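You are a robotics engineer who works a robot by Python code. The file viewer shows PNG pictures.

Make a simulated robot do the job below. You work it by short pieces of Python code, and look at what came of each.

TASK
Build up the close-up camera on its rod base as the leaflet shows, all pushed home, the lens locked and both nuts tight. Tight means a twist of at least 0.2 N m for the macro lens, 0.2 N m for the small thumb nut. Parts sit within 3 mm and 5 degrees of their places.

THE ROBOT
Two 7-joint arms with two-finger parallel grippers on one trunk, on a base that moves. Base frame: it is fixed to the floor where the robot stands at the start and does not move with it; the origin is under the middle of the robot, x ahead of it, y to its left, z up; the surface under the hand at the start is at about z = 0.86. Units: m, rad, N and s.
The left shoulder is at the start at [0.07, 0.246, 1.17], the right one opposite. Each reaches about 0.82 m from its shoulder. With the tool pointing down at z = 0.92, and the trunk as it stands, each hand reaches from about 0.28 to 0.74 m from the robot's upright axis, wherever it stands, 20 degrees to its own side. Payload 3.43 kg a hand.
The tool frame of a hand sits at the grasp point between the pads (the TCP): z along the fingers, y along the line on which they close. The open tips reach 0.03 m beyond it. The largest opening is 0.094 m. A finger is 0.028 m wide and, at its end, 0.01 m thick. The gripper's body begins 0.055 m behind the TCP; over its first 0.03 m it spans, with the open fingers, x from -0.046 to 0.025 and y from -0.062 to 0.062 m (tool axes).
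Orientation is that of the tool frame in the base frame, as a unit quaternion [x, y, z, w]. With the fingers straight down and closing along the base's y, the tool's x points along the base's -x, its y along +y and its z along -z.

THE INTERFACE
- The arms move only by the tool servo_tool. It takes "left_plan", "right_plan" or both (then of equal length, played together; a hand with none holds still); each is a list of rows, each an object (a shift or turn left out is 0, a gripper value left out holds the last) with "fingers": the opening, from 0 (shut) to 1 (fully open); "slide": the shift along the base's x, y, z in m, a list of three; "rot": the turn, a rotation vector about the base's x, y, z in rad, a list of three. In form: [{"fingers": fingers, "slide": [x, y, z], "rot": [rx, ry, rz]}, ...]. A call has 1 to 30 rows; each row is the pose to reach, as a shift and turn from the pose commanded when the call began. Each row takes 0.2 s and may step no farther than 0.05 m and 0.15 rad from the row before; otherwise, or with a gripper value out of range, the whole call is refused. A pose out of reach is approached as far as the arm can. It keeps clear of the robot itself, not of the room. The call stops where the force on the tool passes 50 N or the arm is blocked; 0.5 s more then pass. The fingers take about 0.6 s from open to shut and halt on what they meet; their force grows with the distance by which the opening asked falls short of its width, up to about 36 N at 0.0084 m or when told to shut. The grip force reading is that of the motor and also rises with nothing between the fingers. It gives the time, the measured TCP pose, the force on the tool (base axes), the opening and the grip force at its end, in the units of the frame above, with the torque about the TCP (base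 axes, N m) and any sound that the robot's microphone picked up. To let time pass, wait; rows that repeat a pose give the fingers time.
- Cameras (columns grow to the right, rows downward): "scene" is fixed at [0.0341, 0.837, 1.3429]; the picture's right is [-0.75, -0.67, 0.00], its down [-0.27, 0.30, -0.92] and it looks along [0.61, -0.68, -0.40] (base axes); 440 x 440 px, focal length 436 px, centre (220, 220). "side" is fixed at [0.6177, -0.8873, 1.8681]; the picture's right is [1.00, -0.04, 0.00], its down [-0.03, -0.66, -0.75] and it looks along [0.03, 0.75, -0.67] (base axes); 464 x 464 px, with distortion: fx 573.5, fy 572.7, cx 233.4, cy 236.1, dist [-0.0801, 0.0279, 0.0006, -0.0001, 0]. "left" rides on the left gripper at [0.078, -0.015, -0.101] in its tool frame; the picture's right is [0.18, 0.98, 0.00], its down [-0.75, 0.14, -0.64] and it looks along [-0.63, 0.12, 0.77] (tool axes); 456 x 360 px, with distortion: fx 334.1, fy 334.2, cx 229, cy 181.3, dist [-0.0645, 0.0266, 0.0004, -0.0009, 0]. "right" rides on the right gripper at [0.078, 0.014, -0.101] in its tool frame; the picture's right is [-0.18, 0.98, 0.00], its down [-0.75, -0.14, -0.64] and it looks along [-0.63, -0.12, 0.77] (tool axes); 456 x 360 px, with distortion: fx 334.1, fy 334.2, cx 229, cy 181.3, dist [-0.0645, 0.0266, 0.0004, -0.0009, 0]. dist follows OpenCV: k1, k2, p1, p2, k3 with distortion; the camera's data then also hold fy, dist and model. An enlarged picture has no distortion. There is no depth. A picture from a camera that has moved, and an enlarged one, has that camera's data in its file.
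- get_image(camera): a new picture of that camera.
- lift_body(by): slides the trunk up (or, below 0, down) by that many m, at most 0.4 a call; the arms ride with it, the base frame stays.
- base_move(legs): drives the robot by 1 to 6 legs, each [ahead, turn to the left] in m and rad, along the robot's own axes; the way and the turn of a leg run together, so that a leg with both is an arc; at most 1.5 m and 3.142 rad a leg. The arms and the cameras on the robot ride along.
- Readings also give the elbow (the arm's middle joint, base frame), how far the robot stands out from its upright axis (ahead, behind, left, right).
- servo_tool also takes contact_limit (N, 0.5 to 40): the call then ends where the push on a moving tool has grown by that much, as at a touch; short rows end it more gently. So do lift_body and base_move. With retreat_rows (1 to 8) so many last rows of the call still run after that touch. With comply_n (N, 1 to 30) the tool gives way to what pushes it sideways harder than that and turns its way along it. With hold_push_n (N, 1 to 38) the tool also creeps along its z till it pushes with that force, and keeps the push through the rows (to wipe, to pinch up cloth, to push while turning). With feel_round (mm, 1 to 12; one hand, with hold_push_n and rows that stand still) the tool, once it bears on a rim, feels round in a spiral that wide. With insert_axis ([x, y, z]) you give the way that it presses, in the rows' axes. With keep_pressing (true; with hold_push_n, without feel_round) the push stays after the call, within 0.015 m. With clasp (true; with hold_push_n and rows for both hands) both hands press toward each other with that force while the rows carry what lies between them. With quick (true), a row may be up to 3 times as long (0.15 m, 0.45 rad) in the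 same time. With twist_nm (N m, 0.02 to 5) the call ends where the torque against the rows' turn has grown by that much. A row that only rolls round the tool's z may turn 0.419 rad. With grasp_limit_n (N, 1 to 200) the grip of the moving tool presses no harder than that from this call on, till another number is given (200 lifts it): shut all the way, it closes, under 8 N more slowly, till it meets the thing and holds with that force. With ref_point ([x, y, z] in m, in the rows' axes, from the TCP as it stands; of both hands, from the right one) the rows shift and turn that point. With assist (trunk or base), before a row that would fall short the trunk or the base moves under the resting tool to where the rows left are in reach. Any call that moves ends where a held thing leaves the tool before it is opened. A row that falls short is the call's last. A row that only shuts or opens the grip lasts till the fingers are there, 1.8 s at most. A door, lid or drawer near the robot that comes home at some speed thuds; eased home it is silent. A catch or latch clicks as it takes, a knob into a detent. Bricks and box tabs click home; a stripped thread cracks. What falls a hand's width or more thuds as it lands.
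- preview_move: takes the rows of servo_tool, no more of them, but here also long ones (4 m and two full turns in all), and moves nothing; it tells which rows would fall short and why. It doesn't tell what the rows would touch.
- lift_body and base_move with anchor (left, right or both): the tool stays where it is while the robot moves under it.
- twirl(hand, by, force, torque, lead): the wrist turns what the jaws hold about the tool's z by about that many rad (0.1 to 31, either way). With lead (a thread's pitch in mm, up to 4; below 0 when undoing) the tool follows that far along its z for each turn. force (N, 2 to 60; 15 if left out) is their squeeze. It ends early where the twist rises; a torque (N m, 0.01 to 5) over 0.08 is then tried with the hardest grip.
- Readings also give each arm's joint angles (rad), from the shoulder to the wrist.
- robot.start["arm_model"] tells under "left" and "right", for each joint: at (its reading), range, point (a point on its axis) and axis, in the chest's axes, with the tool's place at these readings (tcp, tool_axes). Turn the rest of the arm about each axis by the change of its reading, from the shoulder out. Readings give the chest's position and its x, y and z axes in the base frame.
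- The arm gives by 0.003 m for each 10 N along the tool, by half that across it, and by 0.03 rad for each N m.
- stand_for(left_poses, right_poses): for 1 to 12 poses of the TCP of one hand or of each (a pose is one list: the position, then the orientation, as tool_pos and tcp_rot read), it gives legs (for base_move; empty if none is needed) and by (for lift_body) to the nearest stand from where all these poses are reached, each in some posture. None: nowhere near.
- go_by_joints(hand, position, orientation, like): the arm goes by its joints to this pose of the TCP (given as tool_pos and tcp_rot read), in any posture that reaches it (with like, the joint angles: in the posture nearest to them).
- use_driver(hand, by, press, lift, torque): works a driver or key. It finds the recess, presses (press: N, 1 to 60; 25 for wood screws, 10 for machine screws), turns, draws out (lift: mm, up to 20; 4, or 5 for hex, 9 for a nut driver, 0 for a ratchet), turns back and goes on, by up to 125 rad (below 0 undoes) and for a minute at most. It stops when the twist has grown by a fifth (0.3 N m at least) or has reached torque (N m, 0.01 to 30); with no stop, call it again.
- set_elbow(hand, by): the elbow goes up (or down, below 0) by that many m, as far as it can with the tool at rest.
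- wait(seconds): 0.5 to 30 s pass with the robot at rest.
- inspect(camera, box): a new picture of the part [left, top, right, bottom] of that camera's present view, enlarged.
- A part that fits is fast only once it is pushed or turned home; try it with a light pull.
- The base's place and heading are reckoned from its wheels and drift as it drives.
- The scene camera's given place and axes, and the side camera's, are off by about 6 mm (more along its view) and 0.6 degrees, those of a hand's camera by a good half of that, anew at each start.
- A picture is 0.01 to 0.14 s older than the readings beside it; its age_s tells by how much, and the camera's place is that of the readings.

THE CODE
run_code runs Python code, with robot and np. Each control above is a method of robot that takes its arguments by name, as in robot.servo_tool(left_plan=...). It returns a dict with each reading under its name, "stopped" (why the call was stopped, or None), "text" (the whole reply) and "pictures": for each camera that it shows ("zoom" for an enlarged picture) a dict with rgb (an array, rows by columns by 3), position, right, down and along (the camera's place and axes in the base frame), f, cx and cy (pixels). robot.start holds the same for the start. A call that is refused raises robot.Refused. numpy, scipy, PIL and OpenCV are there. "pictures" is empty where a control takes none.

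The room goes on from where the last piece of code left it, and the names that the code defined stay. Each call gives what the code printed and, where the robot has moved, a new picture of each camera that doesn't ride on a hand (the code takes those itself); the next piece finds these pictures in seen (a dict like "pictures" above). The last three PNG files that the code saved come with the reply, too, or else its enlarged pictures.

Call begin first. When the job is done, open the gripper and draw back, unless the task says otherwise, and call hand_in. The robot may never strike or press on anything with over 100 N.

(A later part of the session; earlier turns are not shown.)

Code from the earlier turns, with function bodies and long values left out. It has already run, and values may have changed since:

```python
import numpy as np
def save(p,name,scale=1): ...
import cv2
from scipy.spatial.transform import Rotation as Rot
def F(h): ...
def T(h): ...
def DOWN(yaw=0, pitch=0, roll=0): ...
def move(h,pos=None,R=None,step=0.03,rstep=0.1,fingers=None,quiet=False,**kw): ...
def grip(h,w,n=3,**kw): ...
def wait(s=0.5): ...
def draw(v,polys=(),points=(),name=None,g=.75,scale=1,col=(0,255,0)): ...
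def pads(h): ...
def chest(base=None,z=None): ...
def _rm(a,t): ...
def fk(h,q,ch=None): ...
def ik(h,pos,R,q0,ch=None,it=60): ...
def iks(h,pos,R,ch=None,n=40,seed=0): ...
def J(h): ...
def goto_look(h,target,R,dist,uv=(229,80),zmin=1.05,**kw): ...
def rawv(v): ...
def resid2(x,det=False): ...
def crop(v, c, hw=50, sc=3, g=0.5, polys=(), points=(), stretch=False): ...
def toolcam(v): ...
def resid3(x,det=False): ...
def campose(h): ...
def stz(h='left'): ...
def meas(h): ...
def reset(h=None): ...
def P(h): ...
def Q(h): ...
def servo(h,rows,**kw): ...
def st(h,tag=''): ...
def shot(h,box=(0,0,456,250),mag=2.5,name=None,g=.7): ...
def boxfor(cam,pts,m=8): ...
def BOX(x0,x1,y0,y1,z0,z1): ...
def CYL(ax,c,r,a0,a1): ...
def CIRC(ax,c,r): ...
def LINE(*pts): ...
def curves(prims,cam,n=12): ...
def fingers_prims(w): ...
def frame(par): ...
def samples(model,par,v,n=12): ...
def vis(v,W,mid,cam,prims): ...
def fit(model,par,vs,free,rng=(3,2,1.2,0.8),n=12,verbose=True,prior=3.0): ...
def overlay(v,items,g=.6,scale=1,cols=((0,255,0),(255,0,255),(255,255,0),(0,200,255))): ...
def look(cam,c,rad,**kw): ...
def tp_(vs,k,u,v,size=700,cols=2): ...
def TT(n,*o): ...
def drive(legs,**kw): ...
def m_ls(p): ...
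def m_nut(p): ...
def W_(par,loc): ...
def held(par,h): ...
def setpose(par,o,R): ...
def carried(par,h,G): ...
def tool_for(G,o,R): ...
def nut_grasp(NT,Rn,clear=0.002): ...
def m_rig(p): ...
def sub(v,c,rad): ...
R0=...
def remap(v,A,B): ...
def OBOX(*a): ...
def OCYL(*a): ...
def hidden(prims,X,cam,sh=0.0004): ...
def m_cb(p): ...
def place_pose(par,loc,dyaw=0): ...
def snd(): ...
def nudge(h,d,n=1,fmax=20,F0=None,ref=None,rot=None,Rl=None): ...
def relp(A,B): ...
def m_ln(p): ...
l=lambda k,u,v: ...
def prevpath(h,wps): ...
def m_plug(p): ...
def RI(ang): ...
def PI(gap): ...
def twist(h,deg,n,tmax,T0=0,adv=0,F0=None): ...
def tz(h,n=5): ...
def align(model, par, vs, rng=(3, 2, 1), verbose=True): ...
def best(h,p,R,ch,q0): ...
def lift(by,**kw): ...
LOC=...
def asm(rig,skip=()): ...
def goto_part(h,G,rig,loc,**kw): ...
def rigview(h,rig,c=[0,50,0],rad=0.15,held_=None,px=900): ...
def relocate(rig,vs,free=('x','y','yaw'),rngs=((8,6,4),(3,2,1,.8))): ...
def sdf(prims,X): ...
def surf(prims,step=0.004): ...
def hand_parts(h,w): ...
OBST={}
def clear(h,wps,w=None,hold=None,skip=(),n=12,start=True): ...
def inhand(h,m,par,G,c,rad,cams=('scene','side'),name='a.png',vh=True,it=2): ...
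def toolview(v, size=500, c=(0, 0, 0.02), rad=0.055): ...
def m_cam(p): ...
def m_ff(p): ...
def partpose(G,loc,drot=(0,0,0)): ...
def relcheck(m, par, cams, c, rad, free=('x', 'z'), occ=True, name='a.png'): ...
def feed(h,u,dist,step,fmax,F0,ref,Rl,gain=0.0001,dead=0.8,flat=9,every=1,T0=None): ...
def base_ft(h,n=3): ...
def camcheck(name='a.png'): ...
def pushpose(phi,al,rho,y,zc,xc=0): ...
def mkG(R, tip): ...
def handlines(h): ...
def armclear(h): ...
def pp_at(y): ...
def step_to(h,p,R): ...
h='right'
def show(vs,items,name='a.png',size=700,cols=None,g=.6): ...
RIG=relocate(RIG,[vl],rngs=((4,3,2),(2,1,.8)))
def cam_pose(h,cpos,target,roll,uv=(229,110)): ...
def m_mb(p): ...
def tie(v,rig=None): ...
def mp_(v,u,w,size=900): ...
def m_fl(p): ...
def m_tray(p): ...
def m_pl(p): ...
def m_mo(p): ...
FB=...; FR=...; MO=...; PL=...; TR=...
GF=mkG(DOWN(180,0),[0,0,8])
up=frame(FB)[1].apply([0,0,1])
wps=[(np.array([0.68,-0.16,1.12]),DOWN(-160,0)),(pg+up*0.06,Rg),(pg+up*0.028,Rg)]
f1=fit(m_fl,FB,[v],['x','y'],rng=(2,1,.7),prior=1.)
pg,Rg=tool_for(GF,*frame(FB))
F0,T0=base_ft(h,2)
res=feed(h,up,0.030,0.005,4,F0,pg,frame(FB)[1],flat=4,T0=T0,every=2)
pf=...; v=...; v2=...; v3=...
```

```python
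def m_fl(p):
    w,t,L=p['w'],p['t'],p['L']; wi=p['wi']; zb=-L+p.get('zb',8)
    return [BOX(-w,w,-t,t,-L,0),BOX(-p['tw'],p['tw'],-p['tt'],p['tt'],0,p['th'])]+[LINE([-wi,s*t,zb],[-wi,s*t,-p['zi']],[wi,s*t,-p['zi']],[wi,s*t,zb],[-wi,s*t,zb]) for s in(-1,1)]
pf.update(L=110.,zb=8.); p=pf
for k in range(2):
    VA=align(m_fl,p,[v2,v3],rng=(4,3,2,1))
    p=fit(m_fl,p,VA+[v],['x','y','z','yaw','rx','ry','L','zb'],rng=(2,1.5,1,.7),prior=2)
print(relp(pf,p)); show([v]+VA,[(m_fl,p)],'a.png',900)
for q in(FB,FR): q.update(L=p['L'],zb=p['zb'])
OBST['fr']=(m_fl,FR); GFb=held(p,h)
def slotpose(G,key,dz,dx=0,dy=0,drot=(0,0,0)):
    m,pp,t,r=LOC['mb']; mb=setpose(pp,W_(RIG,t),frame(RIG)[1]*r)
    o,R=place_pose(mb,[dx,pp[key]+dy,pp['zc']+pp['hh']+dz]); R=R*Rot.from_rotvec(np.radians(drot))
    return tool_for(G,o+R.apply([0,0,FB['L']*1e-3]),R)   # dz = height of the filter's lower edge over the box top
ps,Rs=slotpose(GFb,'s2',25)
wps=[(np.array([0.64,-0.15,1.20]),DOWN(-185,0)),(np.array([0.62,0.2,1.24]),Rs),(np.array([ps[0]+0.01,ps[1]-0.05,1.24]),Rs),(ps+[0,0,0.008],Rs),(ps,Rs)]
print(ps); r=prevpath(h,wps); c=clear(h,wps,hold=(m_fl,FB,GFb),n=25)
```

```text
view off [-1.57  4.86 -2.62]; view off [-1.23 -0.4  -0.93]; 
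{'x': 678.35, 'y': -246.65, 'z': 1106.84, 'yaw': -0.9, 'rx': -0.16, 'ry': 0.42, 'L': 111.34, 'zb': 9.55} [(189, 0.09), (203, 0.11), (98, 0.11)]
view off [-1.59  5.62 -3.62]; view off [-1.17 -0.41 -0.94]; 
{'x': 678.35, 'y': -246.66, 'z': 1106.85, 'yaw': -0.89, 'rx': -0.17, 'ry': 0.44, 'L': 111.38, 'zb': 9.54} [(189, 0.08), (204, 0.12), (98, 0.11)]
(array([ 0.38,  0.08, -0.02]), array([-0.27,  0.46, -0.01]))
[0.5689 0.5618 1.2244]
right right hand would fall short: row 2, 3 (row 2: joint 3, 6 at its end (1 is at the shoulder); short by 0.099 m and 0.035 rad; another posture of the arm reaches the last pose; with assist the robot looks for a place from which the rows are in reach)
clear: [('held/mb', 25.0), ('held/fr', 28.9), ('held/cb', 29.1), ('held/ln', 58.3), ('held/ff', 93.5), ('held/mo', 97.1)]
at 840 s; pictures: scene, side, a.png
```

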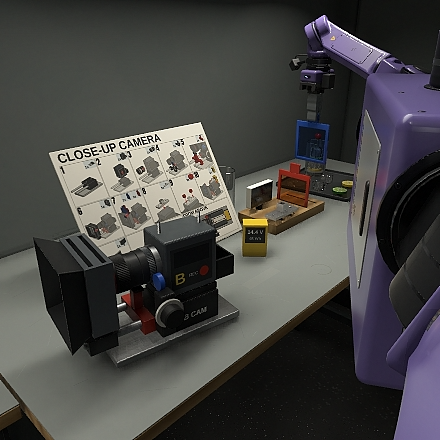

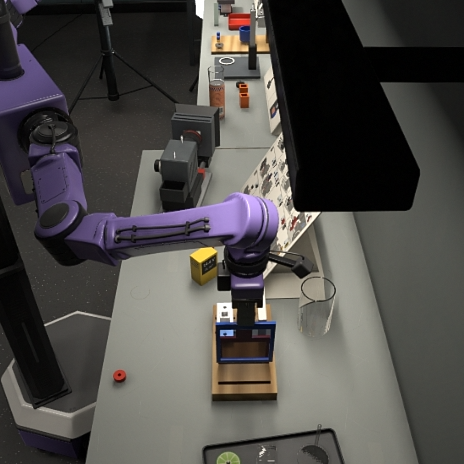

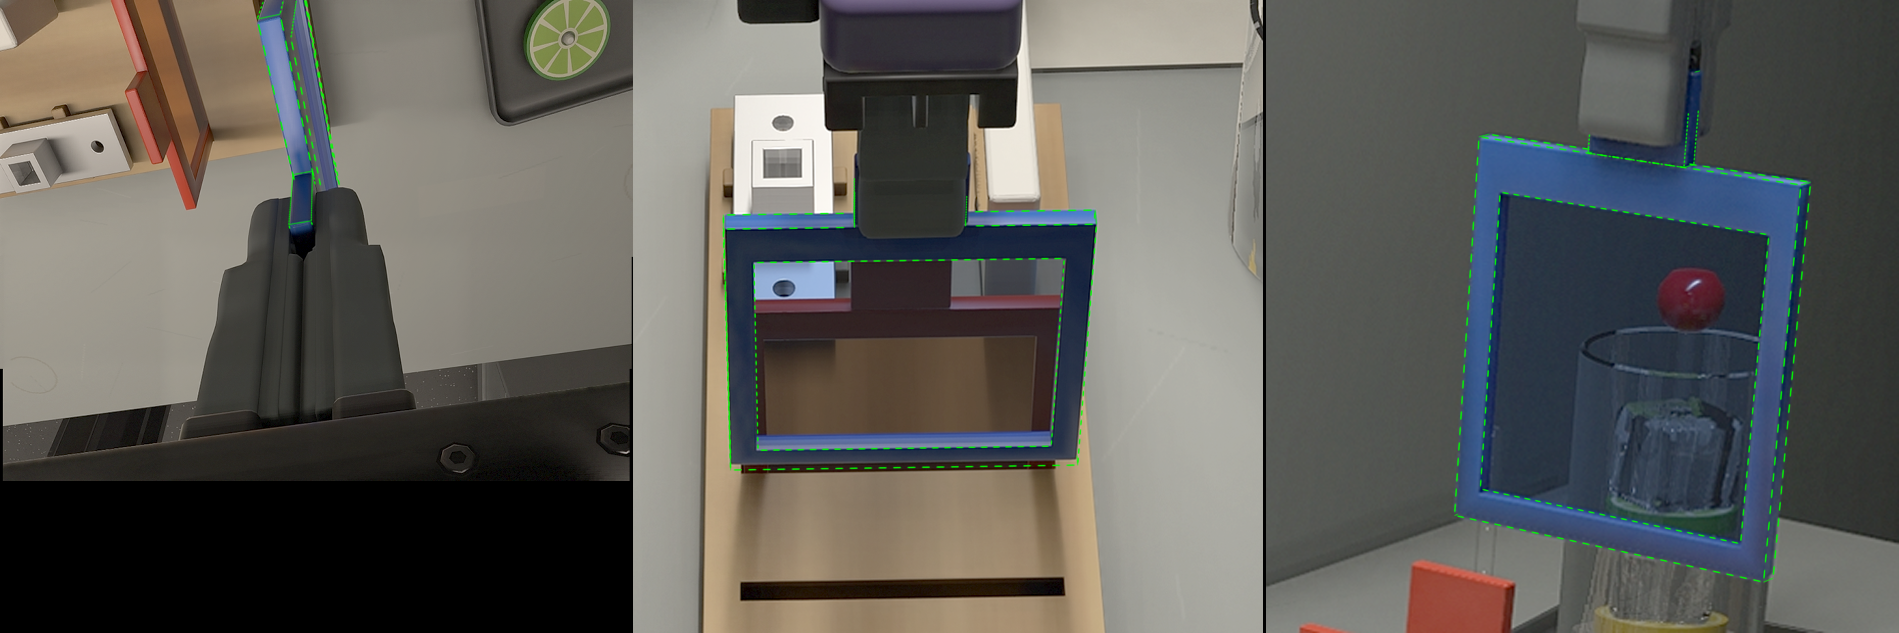

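```python
FB['L']=FR['L']=110.7
ps,Rs=slotpose(GFb,'s2',25)
for mid in ([(0.66,-0.2,1.175),(0.65,0.0,1.17),(0.64,0.22,1.17),(0.62,0.33,1.235)],[(0.66,-0.2,1.175),(0.65,0.0,1.175),(0.65,0.25,1.18),(0.65,0.42,1.235)]):
    wps=[(np.array(m),DOWN(-185,0) if i==0 else Rs) for i,m in enumerate(mid)]+[(np.array([ps[0]+0.01,ps[1]-0.05,1.237]),Rs),(ps+[0,0,0.008],Rs),(ps,Rs)]
    r=prevpath(h,wps); c=clear(h,wps,hold=(m_fl,FB,GFb),n=25)
    if 'every row' in r['text']: break
print(J(h))
```

```text
right every row is in reach
clear: [('held/fr', 23.3), ('held/mb', 25.0), ('held/cb', 26.1), ('held/ln', 58.3), ('held/mo', 63.1), ('held/ff', 92.0)]
[ 1.56   1.904  1.946  1.162  0.476  2.456 -1.196]
at 840 s; pictures: scene, side
```

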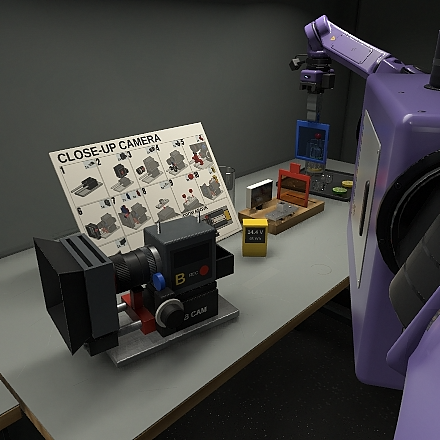

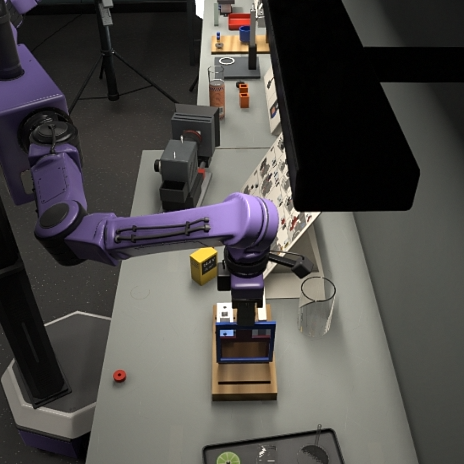

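```python
def path(h,wps,step=0.03,**kw):
    for p,R in wps:
        r=move(h,p,R,step=step,quiet=True,**kw)
        if r['stopped'] or np.linalg.norm(meas(h)[0]-p)>0.005 or 'out of reach' in r['text']: print('PATH HALT',p,r['stopped']); return False
    wait(); return True
WPF=wps[:4]
ok=path(h,wps,0.025); st(h)
pf=carried(FB,h,GFb); mbp=asm(RIG)[-1][1]; c=W_(mbp,[0,8,170])
vs3=[look('right',c,0.10,px=900),look('left',c,0.10,px=900),remap(look('scene',c,0.10,px=900),R0,RIG),remap(look('side',c,0.10,px=900),R0,RIG)]
for v in vs3: v['occ']=asm(RIG)+[(m_fl,pf)]
show(vs3,[(m_fl,pf),(m_mb,mbp)],'a.png',900,g=.5)
```

```text
right p [0.5689 0.5617 1.2239] z [ 0.009  0.003 -1.   ] y [-0.217 -0.976 -0.004] F [-0.29 -0.06 -0.69] T [ 0.01  0.03 -0.02] op 0.0045 g 36.4 elb [0.56 0.24 1.3 ] stop None
at 854 s; pictures: scene, side, a.png
```

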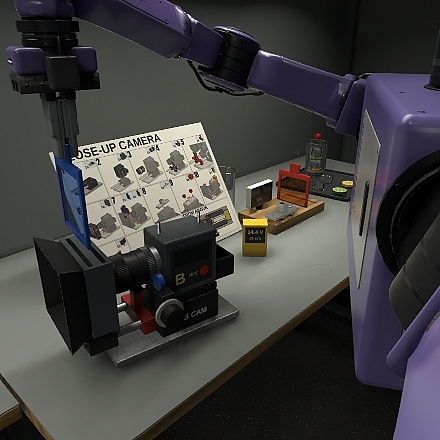

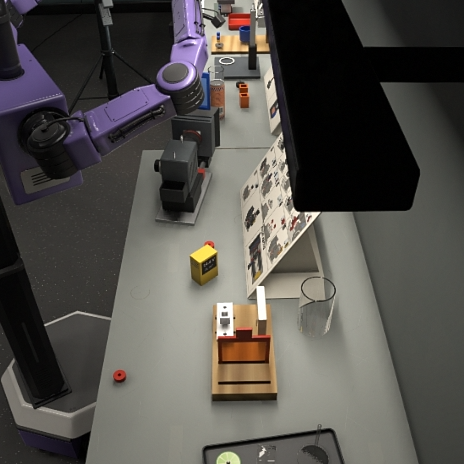

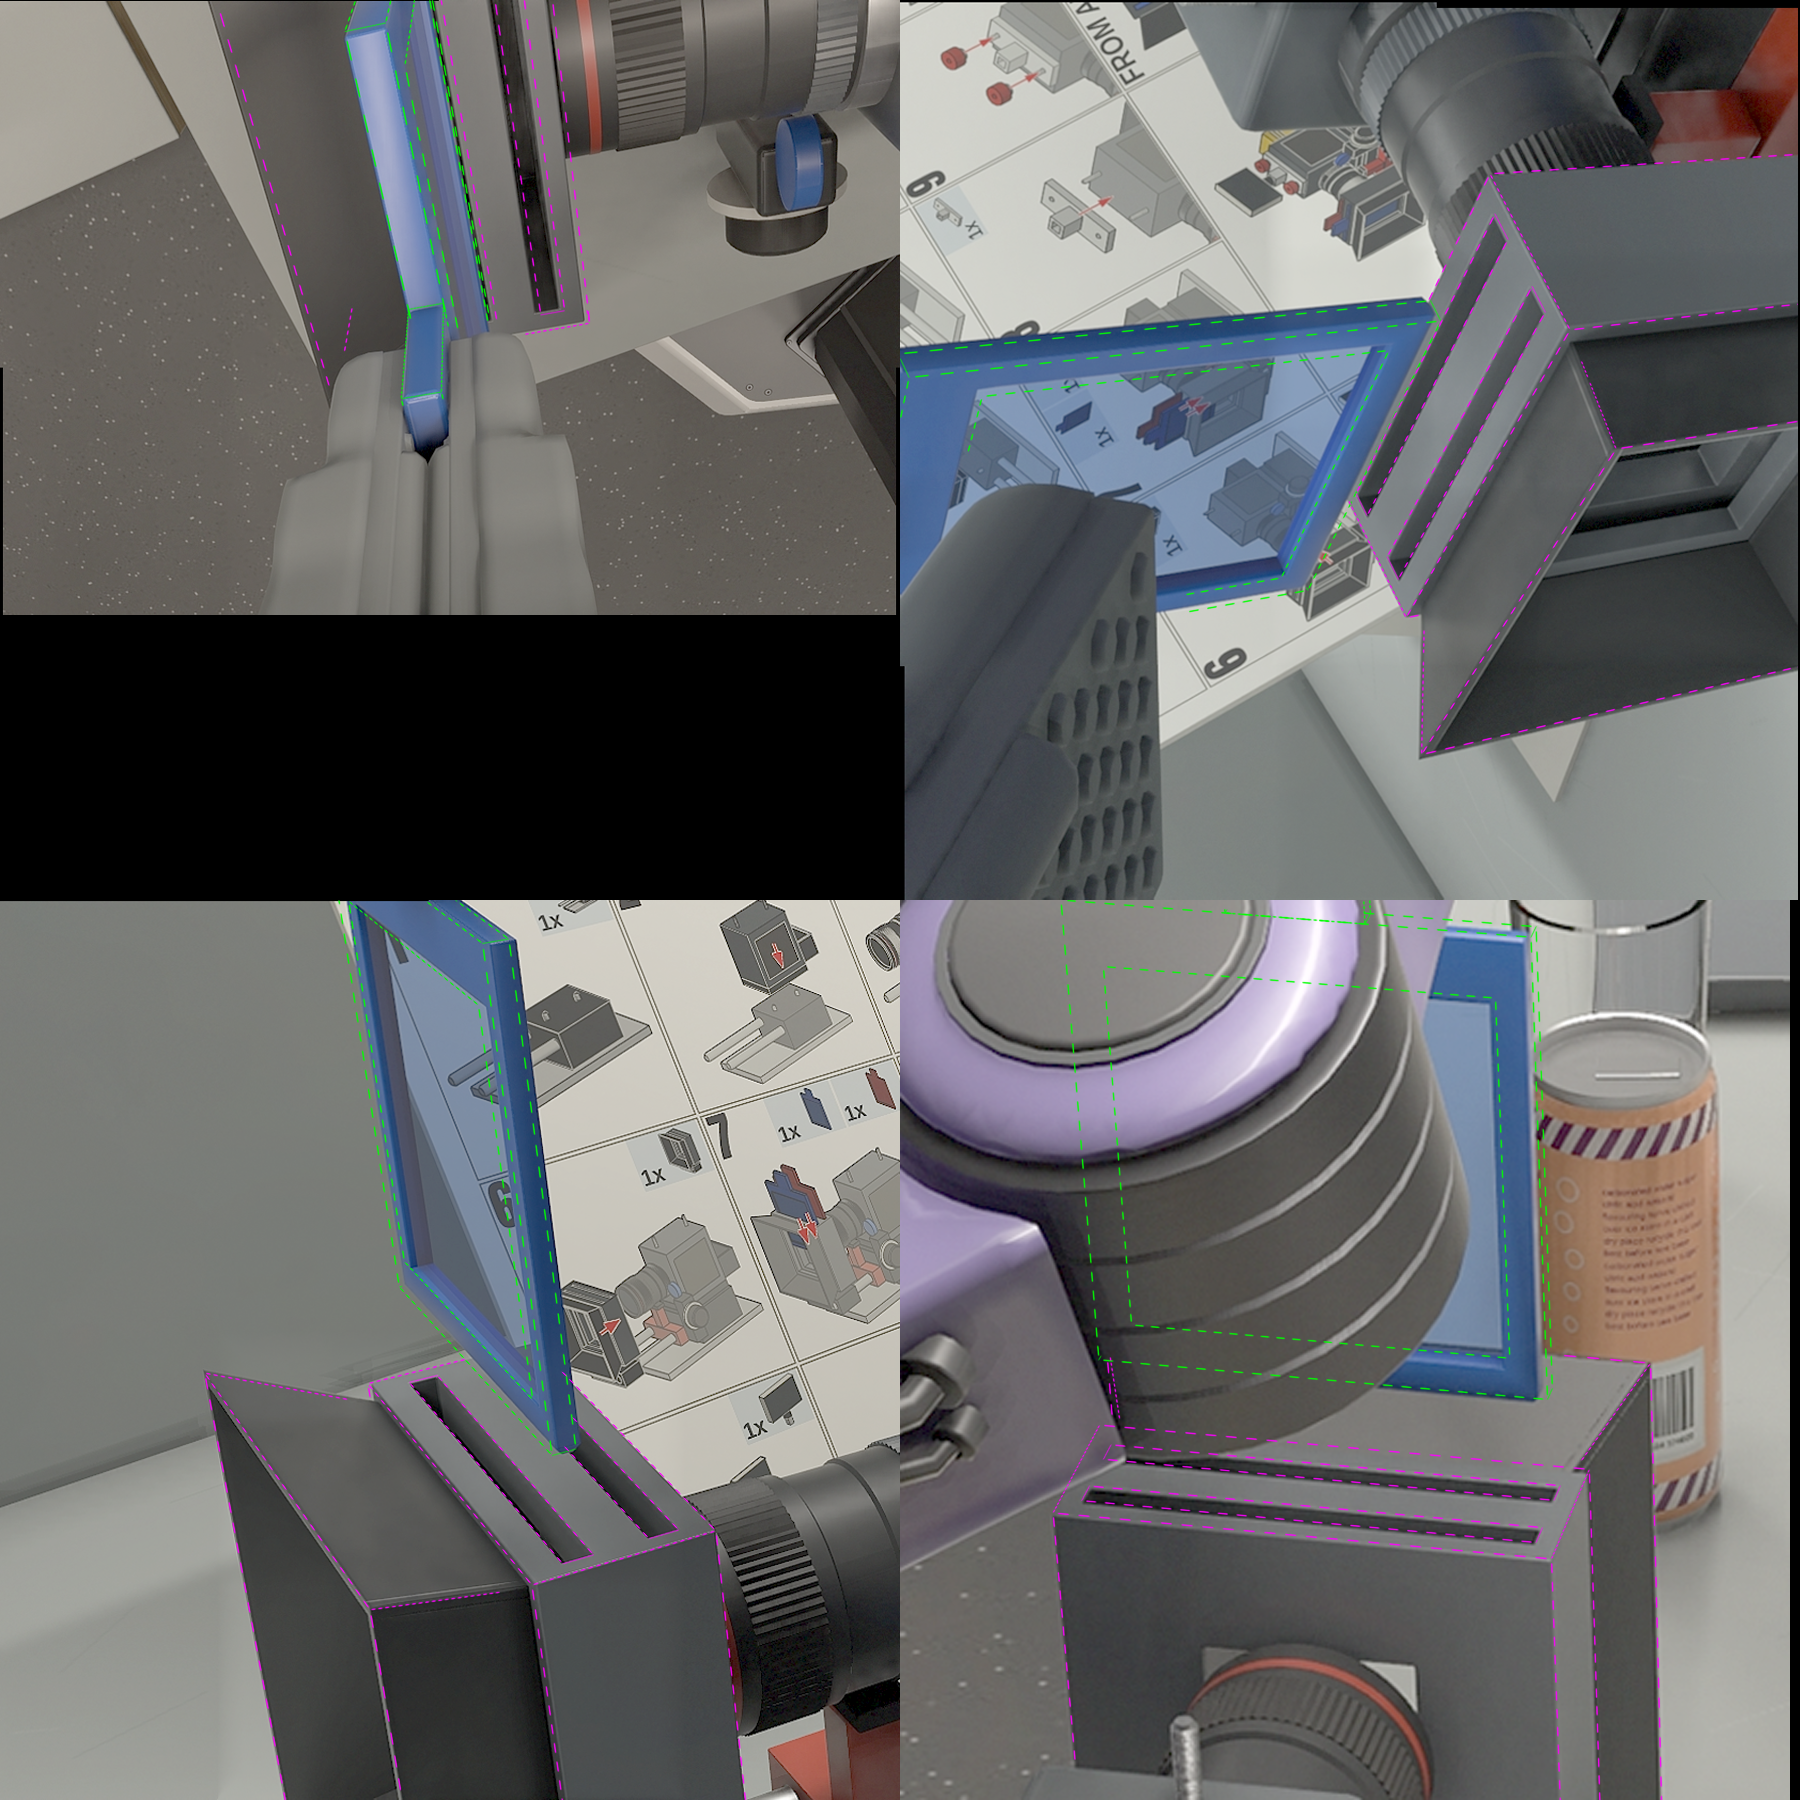

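```python
def m_slots(p):
    c=[(-1,-1),(1,-1),(1,1),(-1,1),(-1,-1)]; zt=p['zc']+p['hh']
    return [BOX(-p['w'],p['w'],-p['t'],p['t'],p['zc']-p['hh'],zt)]+[LINE(*[[a*p['sl'],ys+b*p['sw'],zt] for a,b in c]) for ys in(p['s1'],p['s2'])]
def flcheck(par,G,key,cams=('right','left','scene','side'),dz=0,name='a.png',rad=0.09):
    pf=carried(par,h,G); mbp=dict(zip(LOC,asm(RIG)))['mb'][1]; zt=mbp['zc']+mbp['hh']; c=W_(mbp,[0,mbp[key],zt+20]); vs=[]
    for cm in cams:
        v=look(cm,c,rad,px=900)
        if cm in('scene','side'): v=remap(v,R0,RIG)
        v['occ']=asm(RIG)+[(m_fl,pf)]
        m1=fit(m_slots,mbp,[v],['x','y','z'],rng=(2,1.2,.7),prior=1.,verbose=False); print(cm,relp(mbp,m1)[0],end='; ')
        v['position']=v['position']-(frame(m1)[0]-frame(mbp)[0]); v['occ']=asm(RIG); vs.append(v)
    print()
    p=fit(m_fl,pf,vs,['x','y','z','yaw','rx','ry'],rng=(3,2,1.2,.7),prior=3)
    o,R=frame(mbp); b=R.inv().apply(W_(p,[0,0,-p['L']])-o)*1e3-[0,mbp[key],zt]
    print('lower edge vs slot',b.round(2),'angles',relp(mbp,p)[1],'| vs predicted',relp(pf,p))
    for v in vs: v['occ']=asm(RIG)+[(m_fl,p)]
    show(vs,[(m_fl,p),(m_slots,mbp)],name,900,g=.5); return p,b,relp(mbp,p)[1]
p,b,a=flcheck(FB,GFb,'s2')
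```

```text
right [1.14 1.42 0.72]; left [ 0.45 -0.03 -0.06]; scene [ 0.1   0.04 -0.19]; side [-0.06 -0.19 -0.31]; 
{'x': 568.43, 'y': 560.66, 'z': 1186.49, 'yaw': -12.76, 'rx': 0.11, 'ry': 0.3} [(89, 0.1), (77, 0.21), (89, 0.12), (62, 0.21)]
lower edge vs slot [-1.52 -1.26 25.78] angles [ 0.11  0.3  -0.15] | vs predicted (array([-0.89, -1.34,  0.64]), array([ 0.13,  0.3 , -0.22]))
at 854 s; pictures: a.png
```

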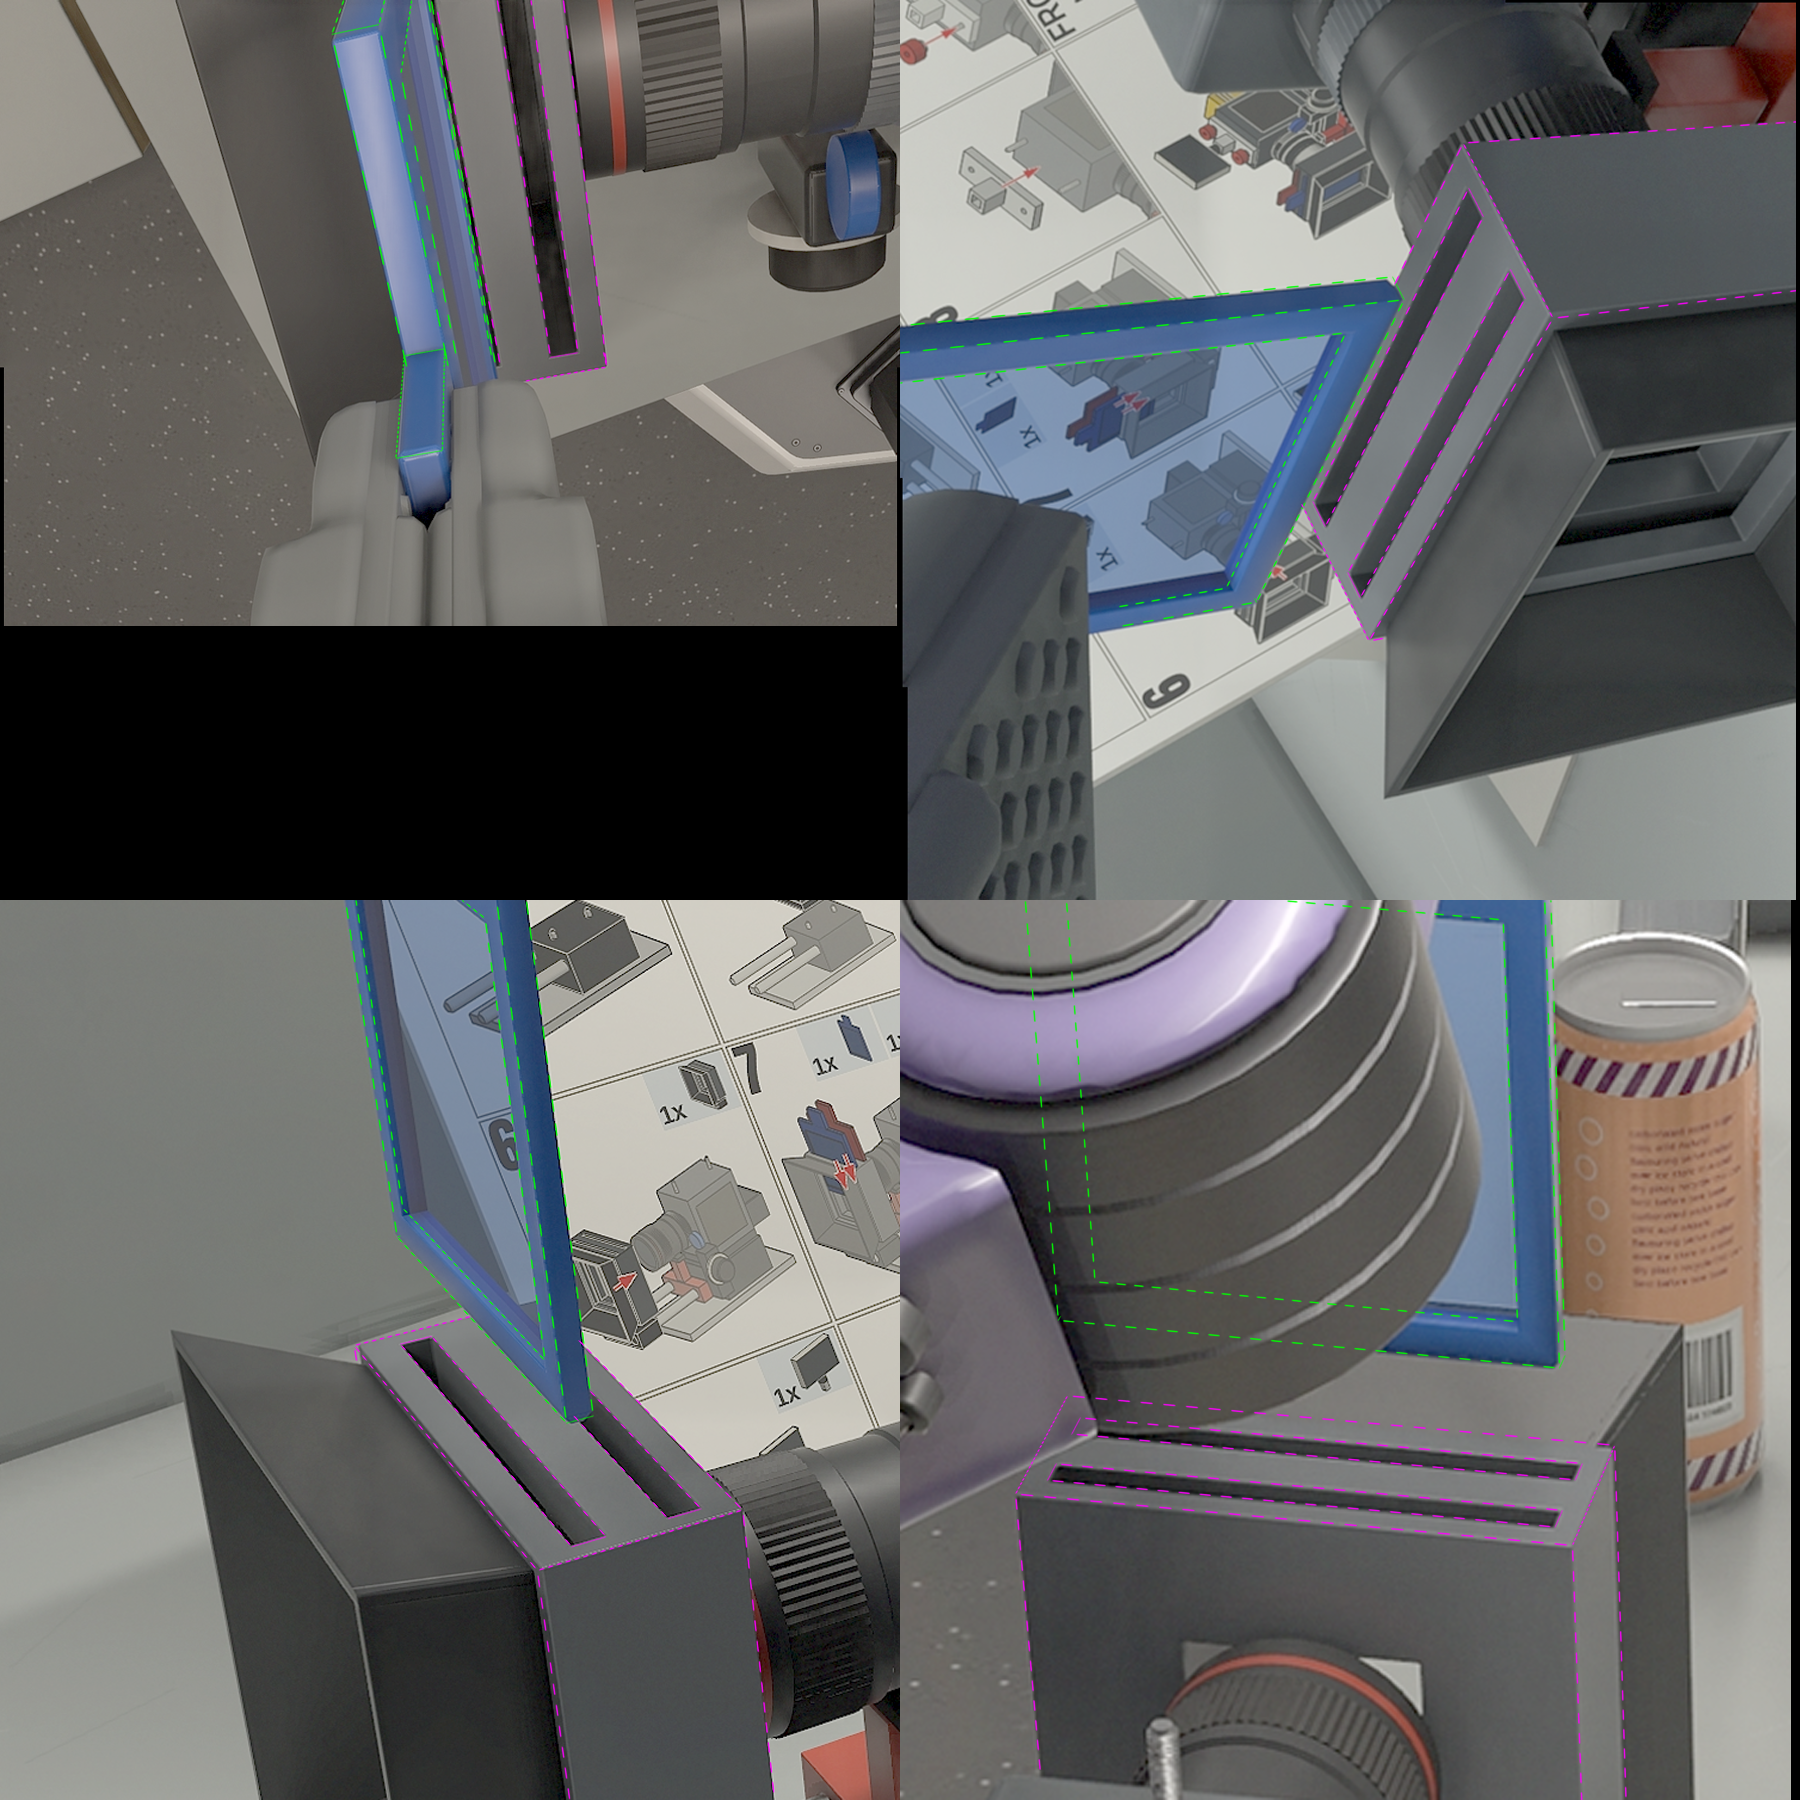

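```python
GFb=held(p,h)
move(h,*slotpose(GFb,'s2',20),quiet=True); move(h,*slotpose(GFb,'s2',4),step=0.005,quiet=True,contact_limit=3); wait()
p,b,a=flcheck(FB,GFb,'s2',rad=0.08)
```

```text
right [ 0.59  0.98 -0.06]; left [ 0.94 -0.36 -0.38]; scene [-0.16  0.1  -0.06]; side [-1.69  4.97  0.05]; 
{'x': 570.08, 'y': 562.4, 'z': 1164.47, 'yaw': -12.66, 'rx': -0.17, 'ry': -0.35} [(98, 0.13), (86, 0.17), (112, 0.09), (69, 0.18)]
lower edge vs slot [0.97 0.26 3.76] angles [-0.17 -0.35 -0.06] | vs predicted (array([ 0.2 ,  0.56, -0.29]), array([-0.09, -0.33, -0.04]))
at 857 s; pictures: scene, side, a.png
```

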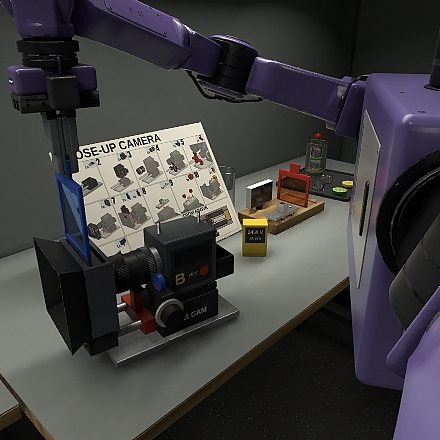

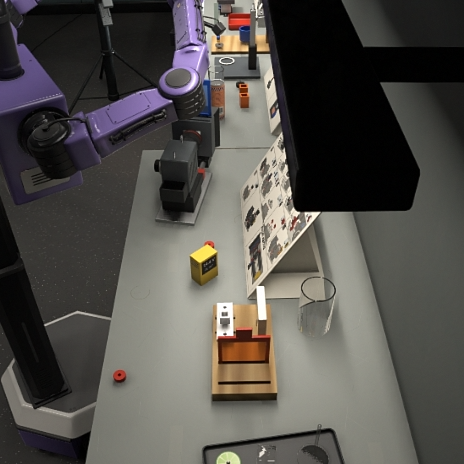

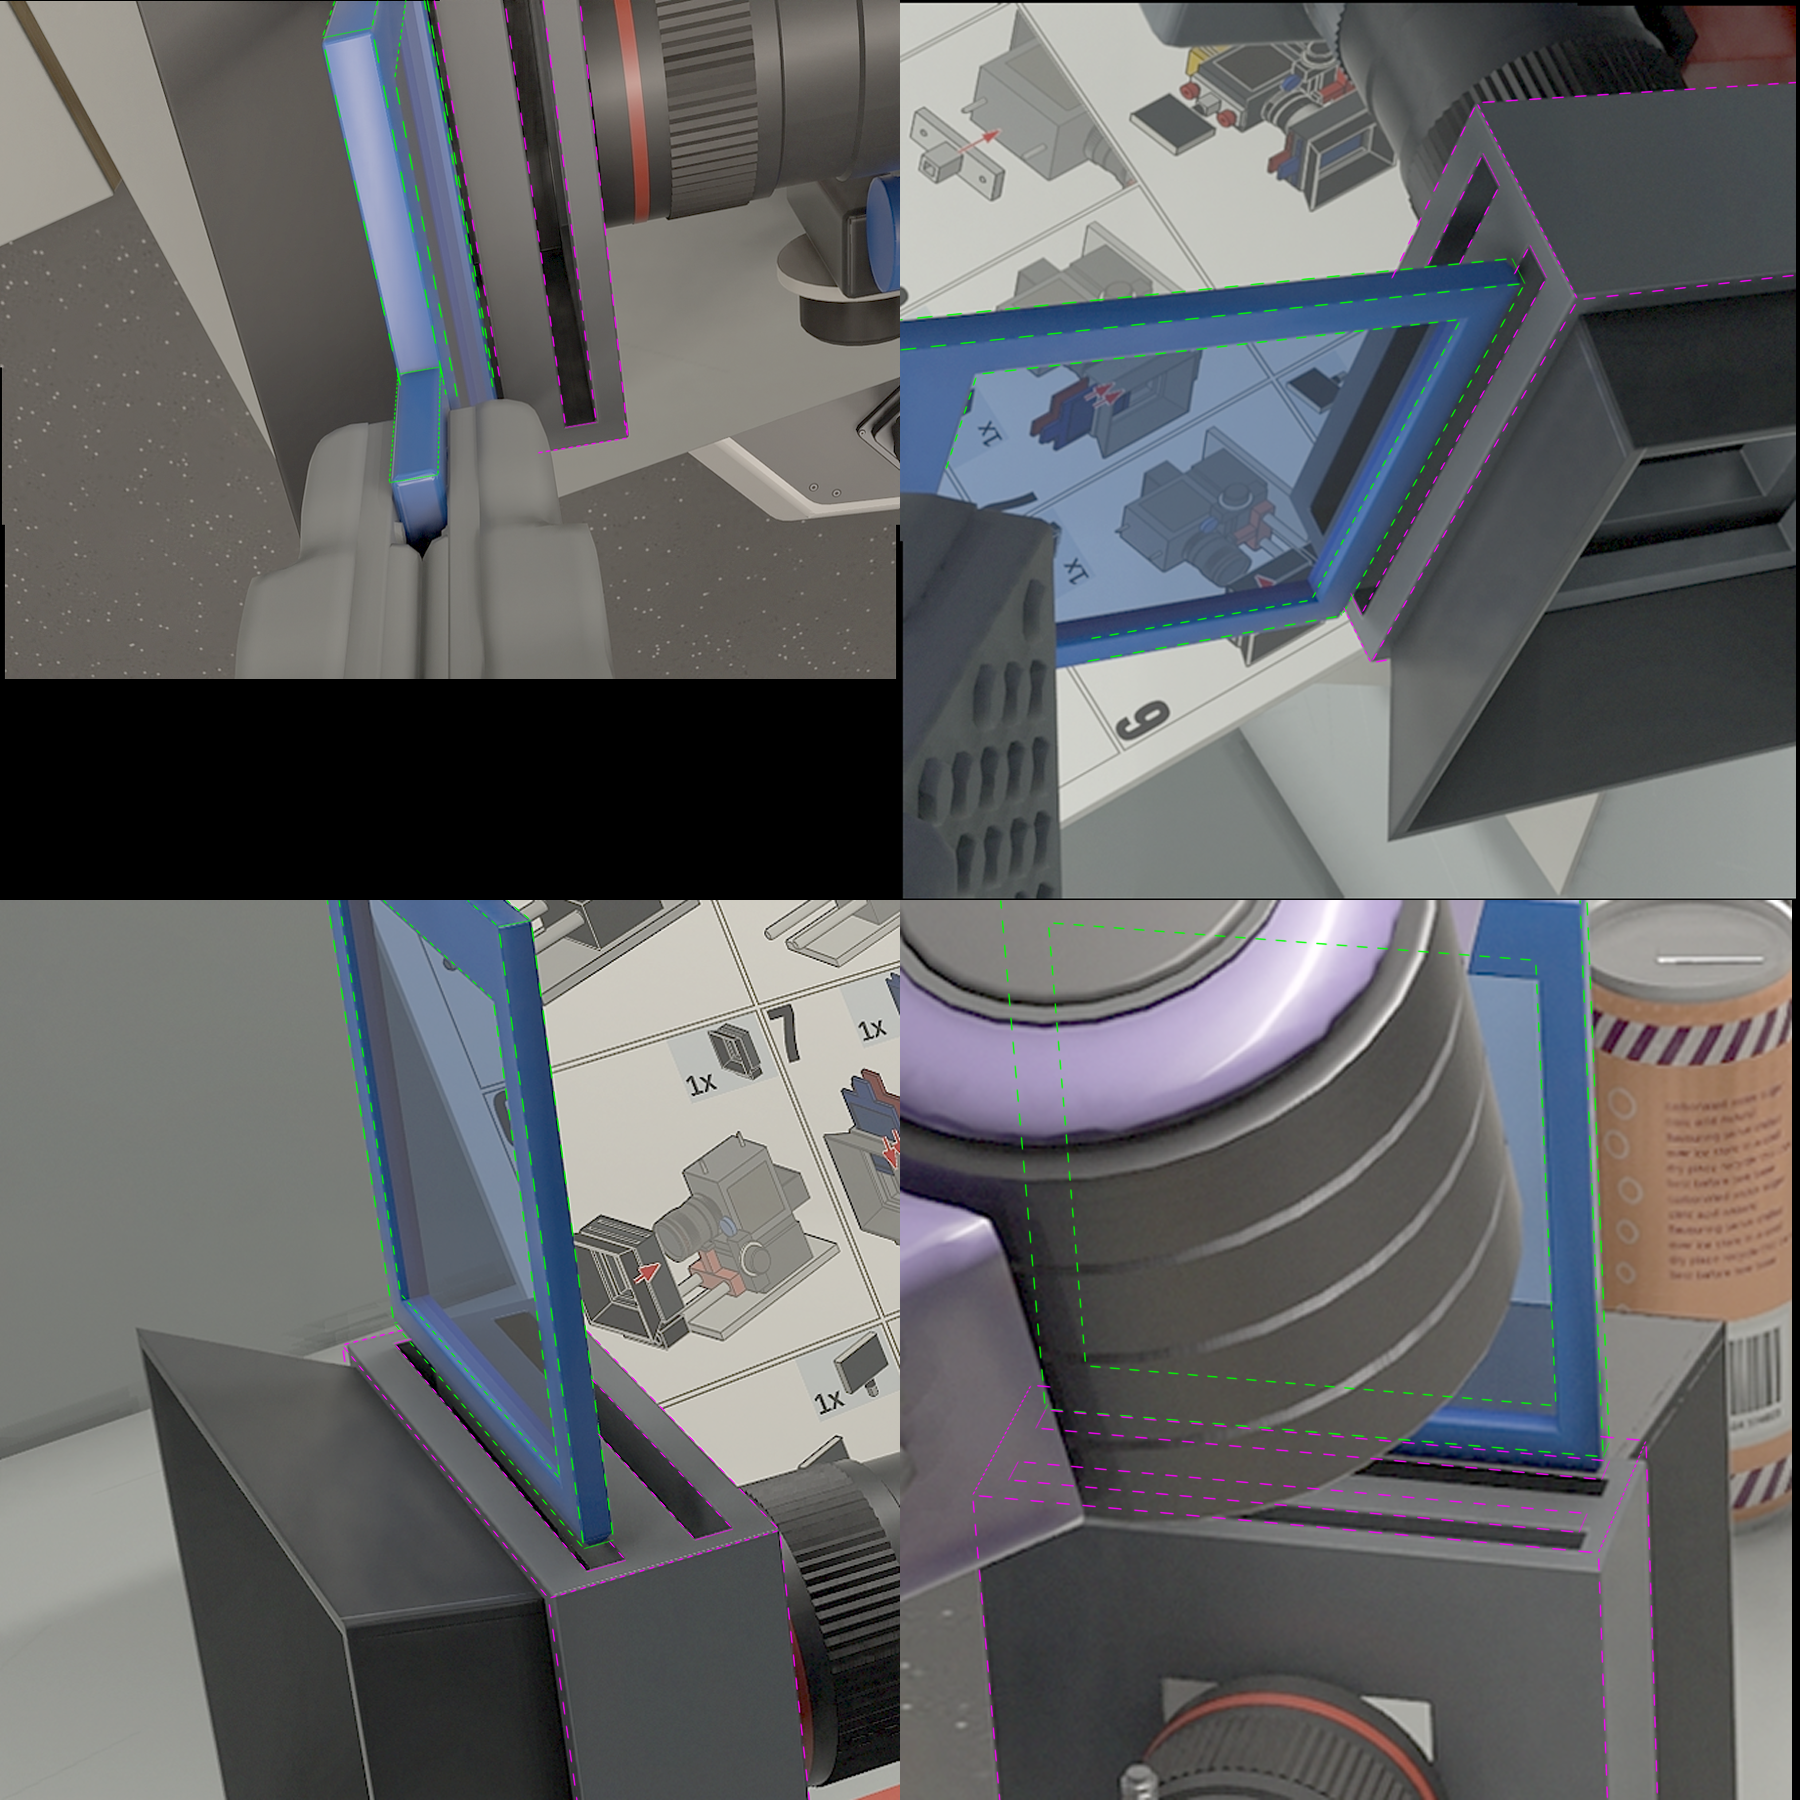

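```python
p,b,a=flcheck(FB,GFb,'s2',cams=('right','left','scene'),rad=0.08)
v=look('side',W_(p,[45,0,-p['L']]),0.025,px=700); save(v,'b.png',2)
```

```text
right [0.64 0.98 0.03]; left [ 0.36  0.15 -0.02]; scene [-0.15  0.09 -0.06]; 
{'x': 569.93, 'y': 562.46, 'z': 1164.55, 'yaw': -12.6, 'rx': -0.25, 'ry': -0.69} [(93, 0.15), (83, 0.16), (112, 0.07)]
lower edge vs slot [1.46 0.11 3.84] angles [-0.25 -0.69  0.01] | vs predicted (array([ 0.04,  0.58, -0.21]), array([-0.18, -0.67,  0.02]))
at 857 s; pictures: a.png, b.png
```

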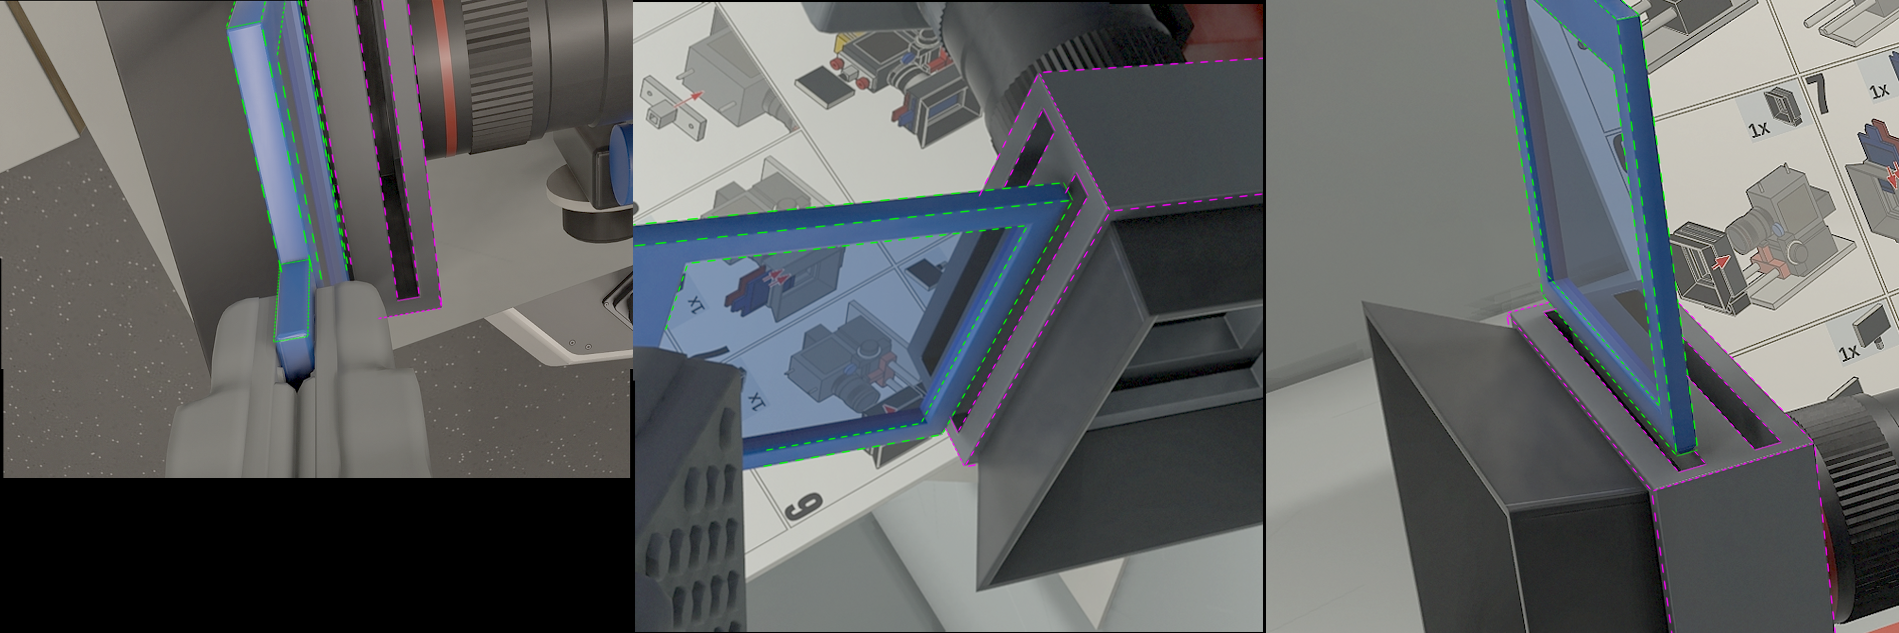

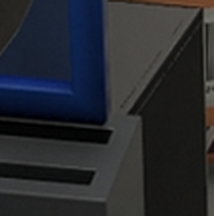

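```python
mbp=dict(zip(LOC,asm(RIG)))['mb'][1]; zt=mbp['zc']+mbp['hh']
v=remap(look('side',W_(mbp,[45,8,zt+5]),0.03,px=700),R0,RIG); v['position']=v['position']-frame(RIG)[1].apply([-0.06e-3,-0.19e-3,-0.31e-3]); v['occ']=[]
pf=carried(FB,h,GFb)
big=dict(v); k=4; big['rgb']=cv2.resize(v['rgb'],None,fx=k,fy=k,interpolation=cv2.INTER_CUBIC); big['f']=v['f']*k; big['cx']=(v['cx']+.5)*k-.5; big['cy']=(v['cy']+.5)*k-.5
print({k_:(x if not hasattr(x,'shape') or x.size<4 else x.shape) for k_,x in v.items() if k_ not in('hands','occ')})
show([v],[(m_fl,pf),(m_slots,mbp)],'a.png',1100,g=.5)
```

```text
{'position': array([ 0.6394, -0.875 ,  1.8665]), 'right': array([ 0.9994, -0.0336, -0.006 ]), 'down': array([-0.0268, -0.6632, -0.748 ]), 'along': array([ 0.0211,  0.7477, -0.6637]), 'f': 3441.0, 'cx': np.float64(200.9052929848148), 'cy': np.float64(794.8798240992859), 'cam': 'side', 'rgb': (130, 129, 3), 'raw': {'position': array([ 0.6177, -0.8873,  1.8681]), 'right': array([ 0.999 , -0.0437,  0.    ]), 'down': array([-0.0291, -0.6646, -0.7466]), 'along': array([ 0.0326,  0.7459, -0.6652]), 'f': 3441.0, 'cx': np.float64(200.9052929848148), 'cy': np.float64(794.8798240992859), 'cam': 'side'}}
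at 857 s; pictures: a.png
```

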